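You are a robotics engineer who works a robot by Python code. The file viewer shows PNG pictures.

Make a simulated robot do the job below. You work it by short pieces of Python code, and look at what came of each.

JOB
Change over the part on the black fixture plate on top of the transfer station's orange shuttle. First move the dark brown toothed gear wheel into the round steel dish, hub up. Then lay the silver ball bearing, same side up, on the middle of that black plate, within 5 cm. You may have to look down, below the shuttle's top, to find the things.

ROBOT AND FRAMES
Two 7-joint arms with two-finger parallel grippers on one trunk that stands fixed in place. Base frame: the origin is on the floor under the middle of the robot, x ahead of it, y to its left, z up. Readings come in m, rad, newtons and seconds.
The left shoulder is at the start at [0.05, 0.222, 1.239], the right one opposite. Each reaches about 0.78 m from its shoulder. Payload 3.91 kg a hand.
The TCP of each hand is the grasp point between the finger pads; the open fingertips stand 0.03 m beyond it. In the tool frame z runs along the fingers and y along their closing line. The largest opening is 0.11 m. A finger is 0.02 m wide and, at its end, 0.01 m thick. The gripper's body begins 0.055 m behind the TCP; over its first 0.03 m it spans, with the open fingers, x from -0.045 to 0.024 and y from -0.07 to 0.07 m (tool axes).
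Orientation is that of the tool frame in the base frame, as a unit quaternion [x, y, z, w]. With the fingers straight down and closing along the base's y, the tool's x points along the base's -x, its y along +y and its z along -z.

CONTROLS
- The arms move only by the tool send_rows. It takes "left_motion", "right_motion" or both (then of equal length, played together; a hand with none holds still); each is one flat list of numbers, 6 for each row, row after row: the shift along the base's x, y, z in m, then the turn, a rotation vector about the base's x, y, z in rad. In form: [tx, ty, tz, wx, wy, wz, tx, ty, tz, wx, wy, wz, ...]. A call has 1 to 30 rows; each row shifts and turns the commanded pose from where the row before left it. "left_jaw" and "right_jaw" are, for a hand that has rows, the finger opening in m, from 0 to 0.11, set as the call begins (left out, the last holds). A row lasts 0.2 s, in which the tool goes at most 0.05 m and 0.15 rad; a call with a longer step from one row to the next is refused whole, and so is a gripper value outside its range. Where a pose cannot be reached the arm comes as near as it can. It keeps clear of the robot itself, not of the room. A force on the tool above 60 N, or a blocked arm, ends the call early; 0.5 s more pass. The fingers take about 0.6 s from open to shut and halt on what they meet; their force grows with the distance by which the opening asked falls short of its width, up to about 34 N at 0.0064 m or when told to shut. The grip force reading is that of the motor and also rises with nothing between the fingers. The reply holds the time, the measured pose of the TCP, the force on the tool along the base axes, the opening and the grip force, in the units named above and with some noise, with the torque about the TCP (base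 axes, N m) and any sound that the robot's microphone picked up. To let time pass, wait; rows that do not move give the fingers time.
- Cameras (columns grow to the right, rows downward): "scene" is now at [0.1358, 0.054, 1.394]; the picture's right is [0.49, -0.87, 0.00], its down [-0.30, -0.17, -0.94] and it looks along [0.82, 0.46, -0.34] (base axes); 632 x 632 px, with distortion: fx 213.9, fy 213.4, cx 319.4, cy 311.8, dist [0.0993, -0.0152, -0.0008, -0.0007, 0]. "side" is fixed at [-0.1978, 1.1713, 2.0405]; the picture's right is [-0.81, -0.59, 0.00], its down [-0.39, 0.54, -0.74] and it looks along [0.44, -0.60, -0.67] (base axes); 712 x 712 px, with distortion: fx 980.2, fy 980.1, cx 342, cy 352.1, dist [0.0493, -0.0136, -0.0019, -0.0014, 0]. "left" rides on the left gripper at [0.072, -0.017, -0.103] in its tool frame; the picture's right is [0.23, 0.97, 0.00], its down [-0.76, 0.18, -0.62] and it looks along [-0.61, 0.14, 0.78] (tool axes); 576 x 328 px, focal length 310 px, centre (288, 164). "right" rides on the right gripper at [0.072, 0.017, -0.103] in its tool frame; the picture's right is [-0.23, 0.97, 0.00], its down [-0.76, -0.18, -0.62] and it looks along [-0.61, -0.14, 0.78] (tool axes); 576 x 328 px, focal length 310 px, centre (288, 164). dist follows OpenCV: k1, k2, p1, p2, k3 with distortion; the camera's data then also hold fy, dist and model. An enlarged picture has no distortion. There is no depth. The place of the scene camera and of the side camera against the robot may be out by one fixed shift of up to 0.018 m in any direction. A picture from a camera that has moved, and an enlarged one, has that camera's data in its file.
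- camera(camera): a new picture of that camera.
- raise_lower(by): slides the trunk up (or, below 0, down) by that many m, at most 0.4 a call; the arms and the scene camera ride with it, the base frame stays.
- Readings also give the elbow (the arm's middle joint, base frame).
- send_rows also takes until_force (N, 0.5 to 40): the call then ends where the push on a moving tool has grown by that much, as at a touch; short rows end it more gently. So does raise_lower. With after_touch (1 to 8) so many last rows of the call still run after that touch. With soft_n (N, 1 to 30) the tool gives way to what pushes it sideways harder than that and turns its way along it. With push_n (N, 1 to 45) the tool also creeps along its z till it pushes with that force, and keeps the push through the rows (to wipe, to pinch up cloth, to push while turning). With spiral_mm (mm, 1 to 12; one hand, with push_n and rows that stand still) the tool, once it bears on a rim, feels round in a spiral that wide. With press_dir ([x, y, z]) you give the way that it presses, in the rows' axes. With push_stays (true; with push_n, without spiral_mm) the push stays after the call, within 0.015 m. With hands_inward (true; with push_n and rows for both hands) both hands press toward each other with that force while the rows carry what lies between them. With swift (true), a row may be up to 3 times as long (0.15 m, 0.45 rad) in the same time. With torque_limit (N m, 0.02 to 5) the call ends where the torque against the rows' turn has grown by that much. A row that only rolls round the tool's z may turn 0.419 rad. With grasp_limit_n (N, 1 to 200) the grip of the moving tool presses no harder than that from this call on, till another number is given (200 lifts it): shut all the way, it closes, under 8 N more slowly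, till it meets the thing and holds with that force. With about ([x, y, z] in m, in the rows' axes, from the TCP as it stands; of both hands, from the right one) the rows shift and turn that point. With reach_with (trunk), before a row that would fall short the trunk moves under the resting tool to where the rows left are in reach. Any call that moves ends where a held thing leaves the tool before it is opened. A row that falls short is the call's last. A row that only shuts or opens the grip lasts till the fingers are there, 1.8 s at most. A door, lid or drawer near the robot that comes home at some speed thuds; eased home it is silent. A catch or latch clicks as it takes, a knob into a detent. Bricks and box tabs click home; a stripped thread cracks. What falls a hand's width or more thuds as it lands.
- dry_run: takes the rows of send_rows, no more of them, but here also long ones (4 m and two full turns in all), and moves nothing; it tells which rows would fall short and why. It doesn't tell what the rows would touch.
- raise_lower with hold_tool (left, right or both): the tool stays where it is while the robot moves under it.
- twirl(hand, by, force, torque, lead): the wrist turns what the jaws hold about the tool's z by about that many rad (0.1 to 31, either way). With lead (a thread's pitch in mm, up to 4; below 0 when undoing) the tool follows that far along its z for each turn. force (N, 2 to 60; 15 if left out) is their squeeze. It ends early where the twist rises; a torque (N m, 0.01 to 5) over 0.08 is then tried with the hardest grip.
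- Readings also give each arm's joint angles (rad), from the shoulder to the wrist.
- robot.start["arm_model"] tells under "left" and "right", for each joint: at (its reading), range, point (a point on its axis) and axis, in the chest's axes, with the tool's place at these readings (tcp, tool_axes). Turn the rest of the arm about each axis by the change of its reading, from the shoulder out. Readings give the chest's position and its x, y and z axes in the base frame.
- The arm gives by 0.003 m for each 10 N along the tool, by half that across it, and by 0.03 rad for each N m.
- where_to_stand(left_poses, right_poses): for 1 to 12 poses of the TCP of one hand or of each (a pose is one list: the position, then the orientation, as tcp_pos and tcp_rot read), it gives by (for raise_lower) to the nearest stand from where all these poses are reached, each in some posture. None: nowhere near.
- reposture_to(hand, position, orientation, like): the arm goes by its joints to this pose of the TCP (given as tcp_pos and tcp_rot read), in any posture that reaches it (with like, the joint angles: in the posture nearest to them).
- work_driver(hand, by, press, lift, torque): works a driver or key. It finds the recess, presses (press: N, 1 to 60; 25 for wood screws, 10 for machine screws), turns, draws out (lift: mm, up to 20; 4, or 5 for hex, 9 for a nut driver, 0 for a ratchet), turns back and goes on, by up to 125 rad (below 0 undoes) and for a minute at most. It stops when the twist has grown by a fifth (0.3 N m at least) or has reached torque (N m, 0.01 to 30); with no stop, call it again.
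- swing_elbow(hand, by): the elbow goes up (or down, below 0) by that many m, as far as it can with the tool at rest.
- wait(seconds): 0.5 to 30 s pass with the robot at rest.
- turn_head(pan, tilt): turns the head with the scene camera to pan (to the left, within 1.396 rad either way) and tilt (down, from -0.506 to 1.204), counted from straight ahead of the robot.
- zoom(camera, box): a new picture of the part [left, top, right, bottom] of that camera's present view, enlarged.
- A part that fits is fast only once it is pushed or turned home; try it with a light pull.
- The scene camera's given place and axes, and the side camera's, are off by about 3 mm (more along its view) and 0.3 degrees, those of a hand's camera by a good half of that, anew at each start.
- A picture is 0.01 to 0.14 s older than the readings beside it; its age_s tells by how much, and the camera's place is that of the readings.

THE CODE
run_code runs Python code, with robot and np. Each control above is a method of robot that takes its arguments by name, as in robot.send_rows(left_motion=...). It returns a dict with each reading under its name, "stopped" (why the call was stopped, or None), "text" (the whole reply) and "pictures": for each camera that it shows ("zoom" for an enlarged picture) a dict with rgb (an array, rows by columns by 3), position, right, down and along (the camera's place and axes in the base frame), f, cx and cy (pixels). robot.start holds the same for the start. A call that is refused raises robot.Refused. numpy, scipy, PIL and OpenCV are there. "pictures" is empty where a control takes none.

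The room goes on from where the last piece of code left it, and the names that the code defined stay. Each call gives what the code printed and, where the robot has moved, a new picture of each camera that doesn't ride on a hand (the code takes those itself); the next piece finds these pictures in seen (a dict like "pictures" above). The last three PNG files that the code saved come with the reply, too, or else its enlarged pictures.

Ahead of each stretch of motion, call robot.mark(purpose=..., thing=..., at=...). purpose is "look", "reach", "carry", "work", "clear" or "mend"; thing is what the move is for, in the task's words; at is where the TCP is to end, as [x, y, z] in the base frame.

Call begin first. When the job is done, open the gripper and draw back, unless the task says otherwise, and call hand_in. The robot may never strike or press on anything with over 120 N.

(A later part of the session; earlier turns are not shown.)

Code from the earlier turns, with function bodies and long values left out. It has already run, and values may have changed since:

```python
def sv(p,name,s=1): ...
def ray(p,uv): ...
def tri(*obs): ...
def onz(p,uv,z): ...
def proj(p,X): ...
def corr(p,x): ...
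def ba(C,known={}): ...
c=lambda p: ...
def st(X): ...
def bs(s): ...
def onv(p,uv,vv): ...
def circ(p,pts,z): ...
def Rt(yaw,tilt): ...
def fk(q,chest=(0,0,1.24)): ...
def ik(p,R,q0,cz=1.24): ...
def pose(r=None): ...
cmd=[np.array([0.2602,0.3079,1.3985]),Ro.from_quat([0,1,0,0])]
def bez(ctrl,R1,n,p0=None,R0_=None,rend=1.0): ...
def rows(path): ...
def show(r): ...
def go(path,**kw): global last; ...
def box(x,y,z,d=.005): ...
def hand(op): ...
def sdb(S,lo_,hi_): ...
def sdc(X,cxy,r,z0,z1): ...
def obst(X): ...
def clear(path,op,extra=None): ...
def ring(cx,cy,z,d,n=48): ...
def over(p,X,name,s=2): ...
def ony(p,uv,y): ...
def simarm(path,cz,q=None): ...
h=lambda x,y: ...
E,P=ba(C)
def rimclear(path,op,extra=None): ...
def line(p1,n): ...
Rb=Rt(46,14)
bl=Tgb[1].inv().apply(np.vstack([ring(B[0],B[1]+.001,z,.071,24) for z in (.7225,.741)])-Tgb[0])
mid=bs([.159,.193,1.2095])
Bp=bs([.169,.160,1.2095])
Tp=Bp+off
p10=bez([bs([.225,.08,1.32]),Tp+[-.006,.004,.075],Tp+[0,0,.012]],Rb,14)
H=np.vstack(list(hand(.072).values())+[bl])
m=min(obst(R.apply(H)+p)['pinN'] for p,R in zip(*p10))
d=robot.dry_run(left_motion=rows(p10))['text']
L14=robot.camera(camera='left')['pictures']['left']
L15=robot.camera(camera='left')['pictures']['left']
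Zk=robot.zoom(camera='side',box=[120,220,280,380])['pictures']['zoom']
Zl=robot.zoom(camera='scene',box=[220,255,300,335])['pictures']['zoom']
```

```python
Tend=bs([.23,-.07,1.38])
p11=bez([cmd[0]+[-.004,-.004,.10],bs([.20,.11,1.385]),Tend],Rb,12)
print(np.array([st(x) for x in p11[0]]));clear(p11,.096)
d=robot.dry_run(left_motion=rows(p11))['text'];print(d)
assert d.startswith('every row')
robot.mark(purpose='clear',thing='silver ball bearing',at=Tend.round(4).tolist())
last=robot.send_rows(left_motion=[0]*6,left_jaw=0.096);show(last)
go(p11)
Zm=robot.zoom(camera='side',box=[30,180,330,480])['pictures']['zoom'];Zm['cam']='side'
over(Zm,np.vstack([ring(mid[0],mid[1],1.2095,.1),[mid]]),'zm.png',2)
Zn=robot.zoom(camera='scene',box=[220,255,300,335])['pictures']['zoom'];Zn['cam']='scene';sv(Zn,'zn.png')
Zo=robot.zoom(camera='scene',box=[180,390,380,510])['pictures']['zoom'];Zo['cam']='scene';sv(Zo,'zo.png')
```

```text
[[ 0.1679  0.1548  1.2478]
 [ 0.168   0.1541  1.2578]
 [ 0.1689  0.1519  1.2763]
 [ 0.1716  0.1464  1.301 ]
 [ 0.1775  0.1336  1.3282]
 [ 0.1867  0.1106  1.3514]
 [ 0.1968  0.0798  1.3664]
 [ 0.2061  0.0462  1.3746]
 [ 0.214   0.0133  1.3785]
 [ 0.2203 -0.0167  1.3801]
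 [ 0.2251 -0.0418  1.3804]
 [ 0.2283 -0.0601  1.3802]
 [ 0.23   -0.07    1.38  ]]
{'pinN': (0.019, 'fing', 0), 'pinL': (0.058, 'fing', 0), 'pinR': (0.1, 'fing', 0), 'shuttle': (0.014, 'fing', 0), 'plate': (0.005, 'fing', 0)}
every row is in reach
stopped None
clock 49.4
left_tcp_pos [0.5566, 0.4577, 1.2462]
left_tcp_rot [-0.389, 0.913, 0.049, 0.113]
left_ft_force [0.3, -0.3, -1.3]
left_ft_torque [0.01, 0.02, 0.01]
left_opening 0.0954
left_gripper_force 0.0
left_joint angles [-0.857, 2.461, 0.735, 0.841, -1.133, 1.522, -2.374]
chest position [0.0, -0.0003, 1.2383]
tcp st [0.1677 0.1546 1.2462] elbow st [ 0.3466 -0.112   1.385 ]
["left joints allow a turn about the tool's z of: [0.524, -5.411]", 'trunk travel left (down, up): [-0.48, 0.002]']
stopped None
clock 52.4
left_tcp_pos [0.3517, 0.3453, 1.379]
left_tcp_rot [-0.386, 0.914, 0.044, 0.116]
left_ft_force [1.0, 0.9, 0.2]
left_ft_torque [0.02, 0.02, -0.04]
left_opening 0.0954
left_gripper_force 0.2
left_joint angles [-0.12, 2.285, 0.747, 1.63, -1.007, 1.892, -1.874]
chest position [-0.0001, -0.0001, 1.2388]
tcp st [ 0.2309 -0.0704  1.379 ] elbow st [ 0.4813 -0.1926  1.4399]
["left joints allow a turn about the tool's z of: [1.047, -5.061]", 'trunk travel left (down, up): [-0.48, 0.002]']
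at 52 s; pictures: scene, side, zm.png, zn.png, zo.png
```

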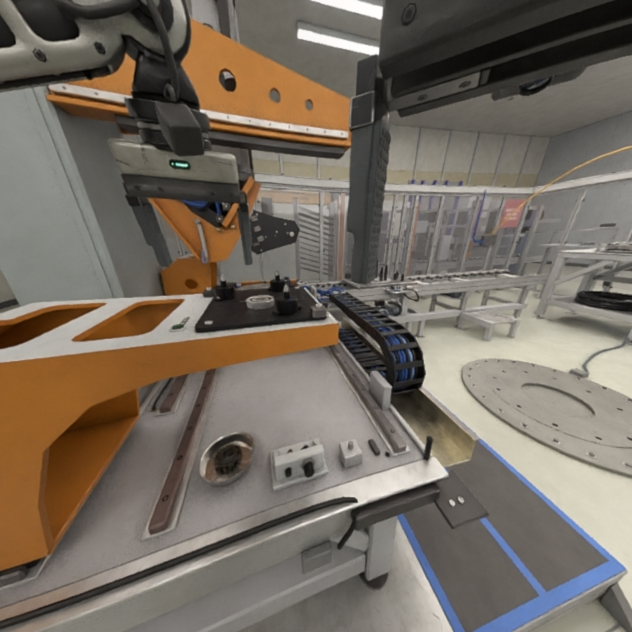

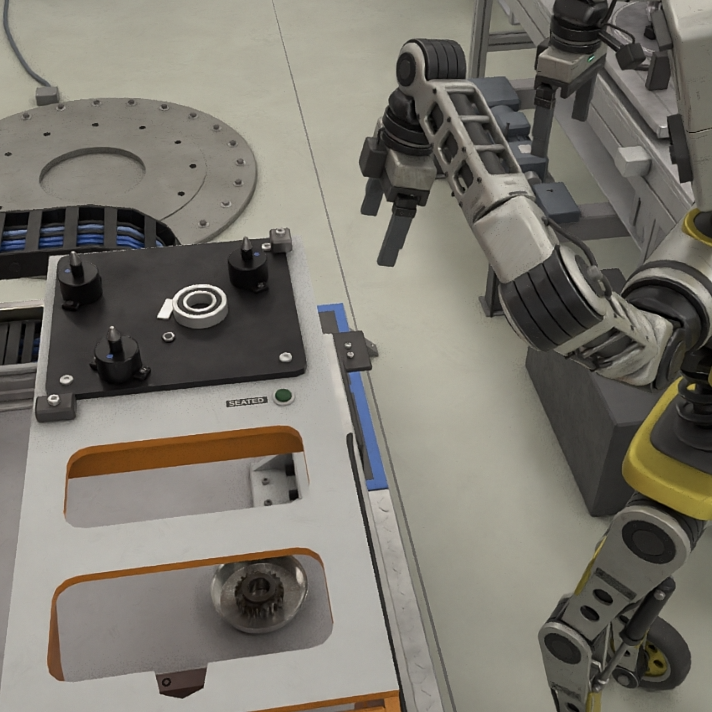

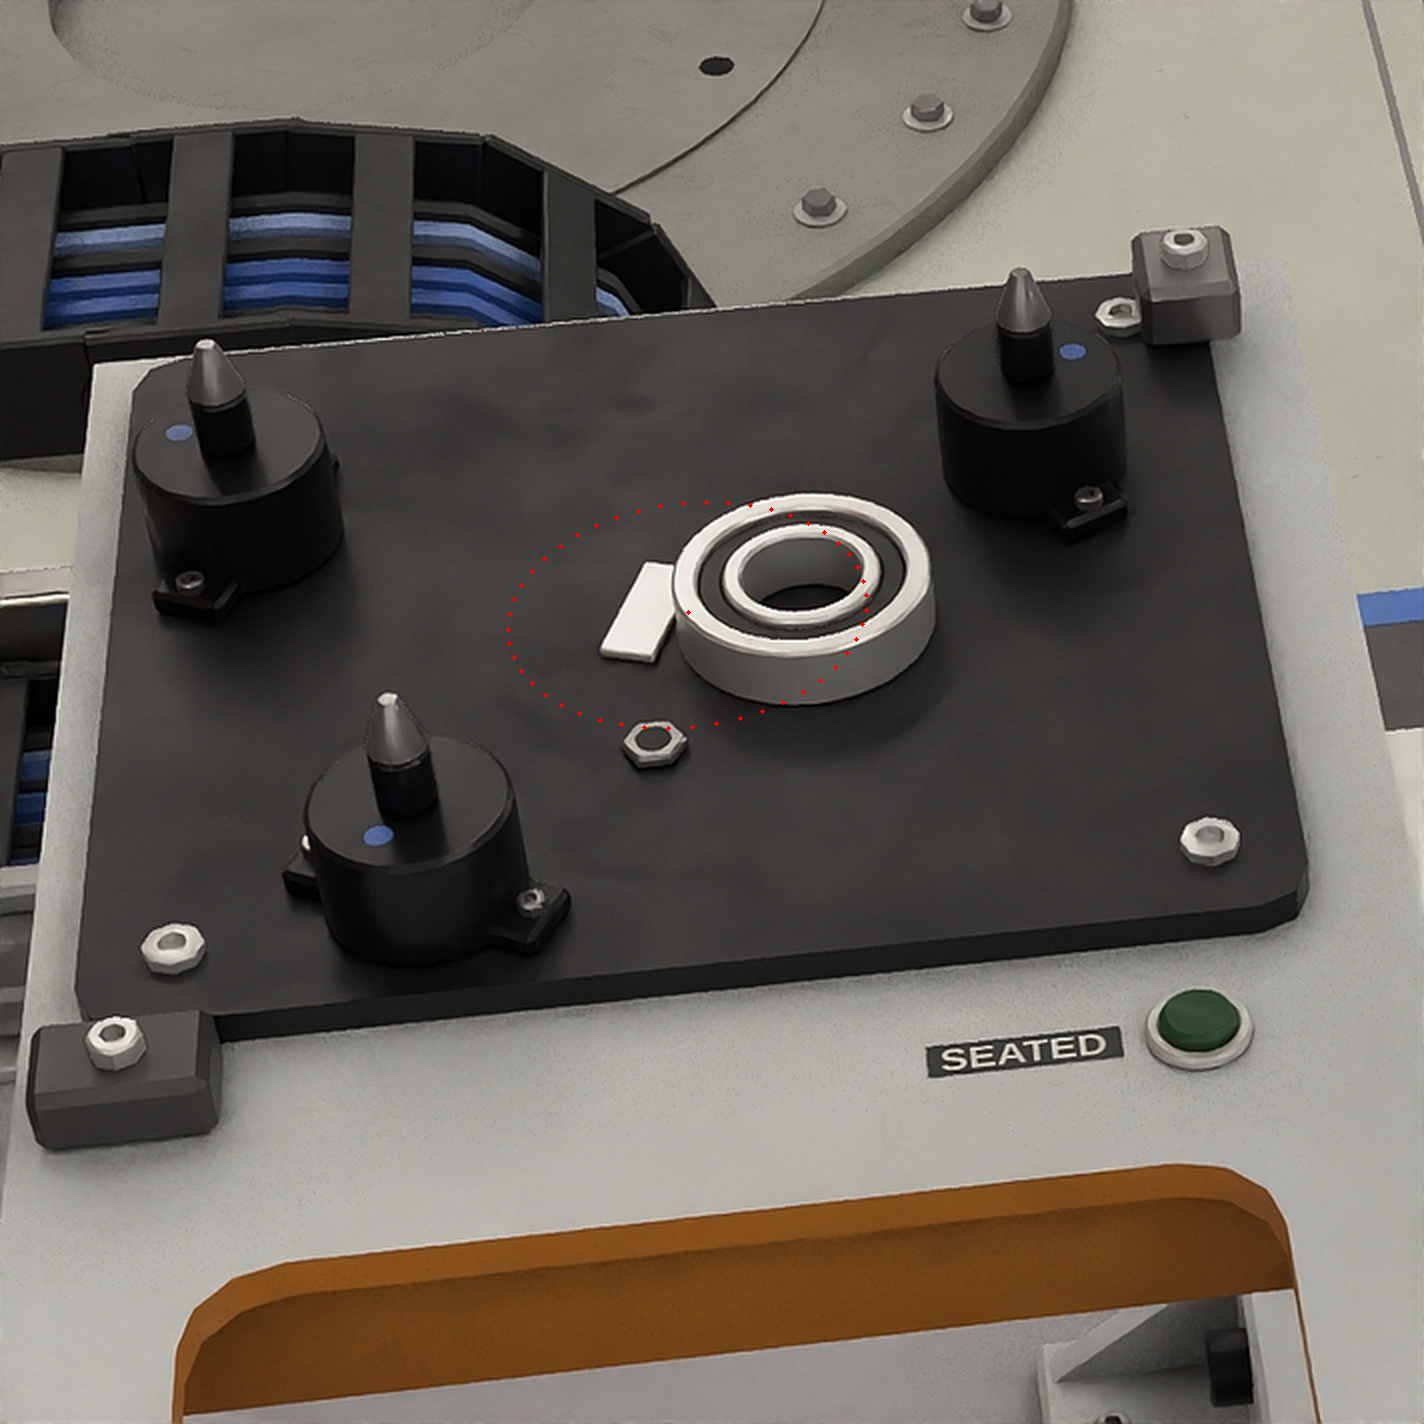

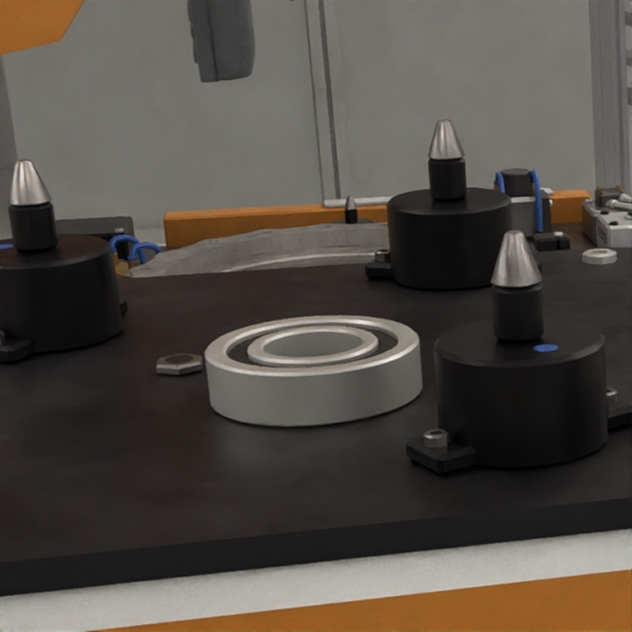

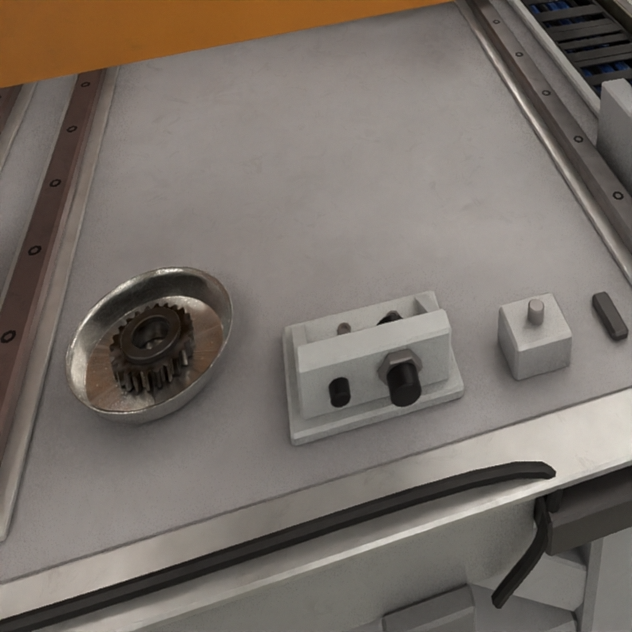

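```python
X,e=tri((c(Zm),h(802,574)),(c(Zn),(313,343)));print(X,e,st(X),np.linalg.norm(X[:2]-mid[:2]))
b1=onz(c(Zm),h(173,940),1.2135);b2=onz(c(Zm),h(1123,311),1.2135);print('middle by corner bolts',st((b1+b2)/2),np.linalg.norm(X[:2]-((b1+b2)/2)[:2]))
```

```text
[0.5591 0.4624 1.2281] [0.0003, 0.0003] [0.1693 0.1597 1.2281] 0.034893290607531824
middle by corner bolts [0.1589 0.193  1.2135] 0.034973311253011126
at 52 s; pictures: none, as the robot has not moved
```

Request:
hand_in()

```text
Handed in.
```

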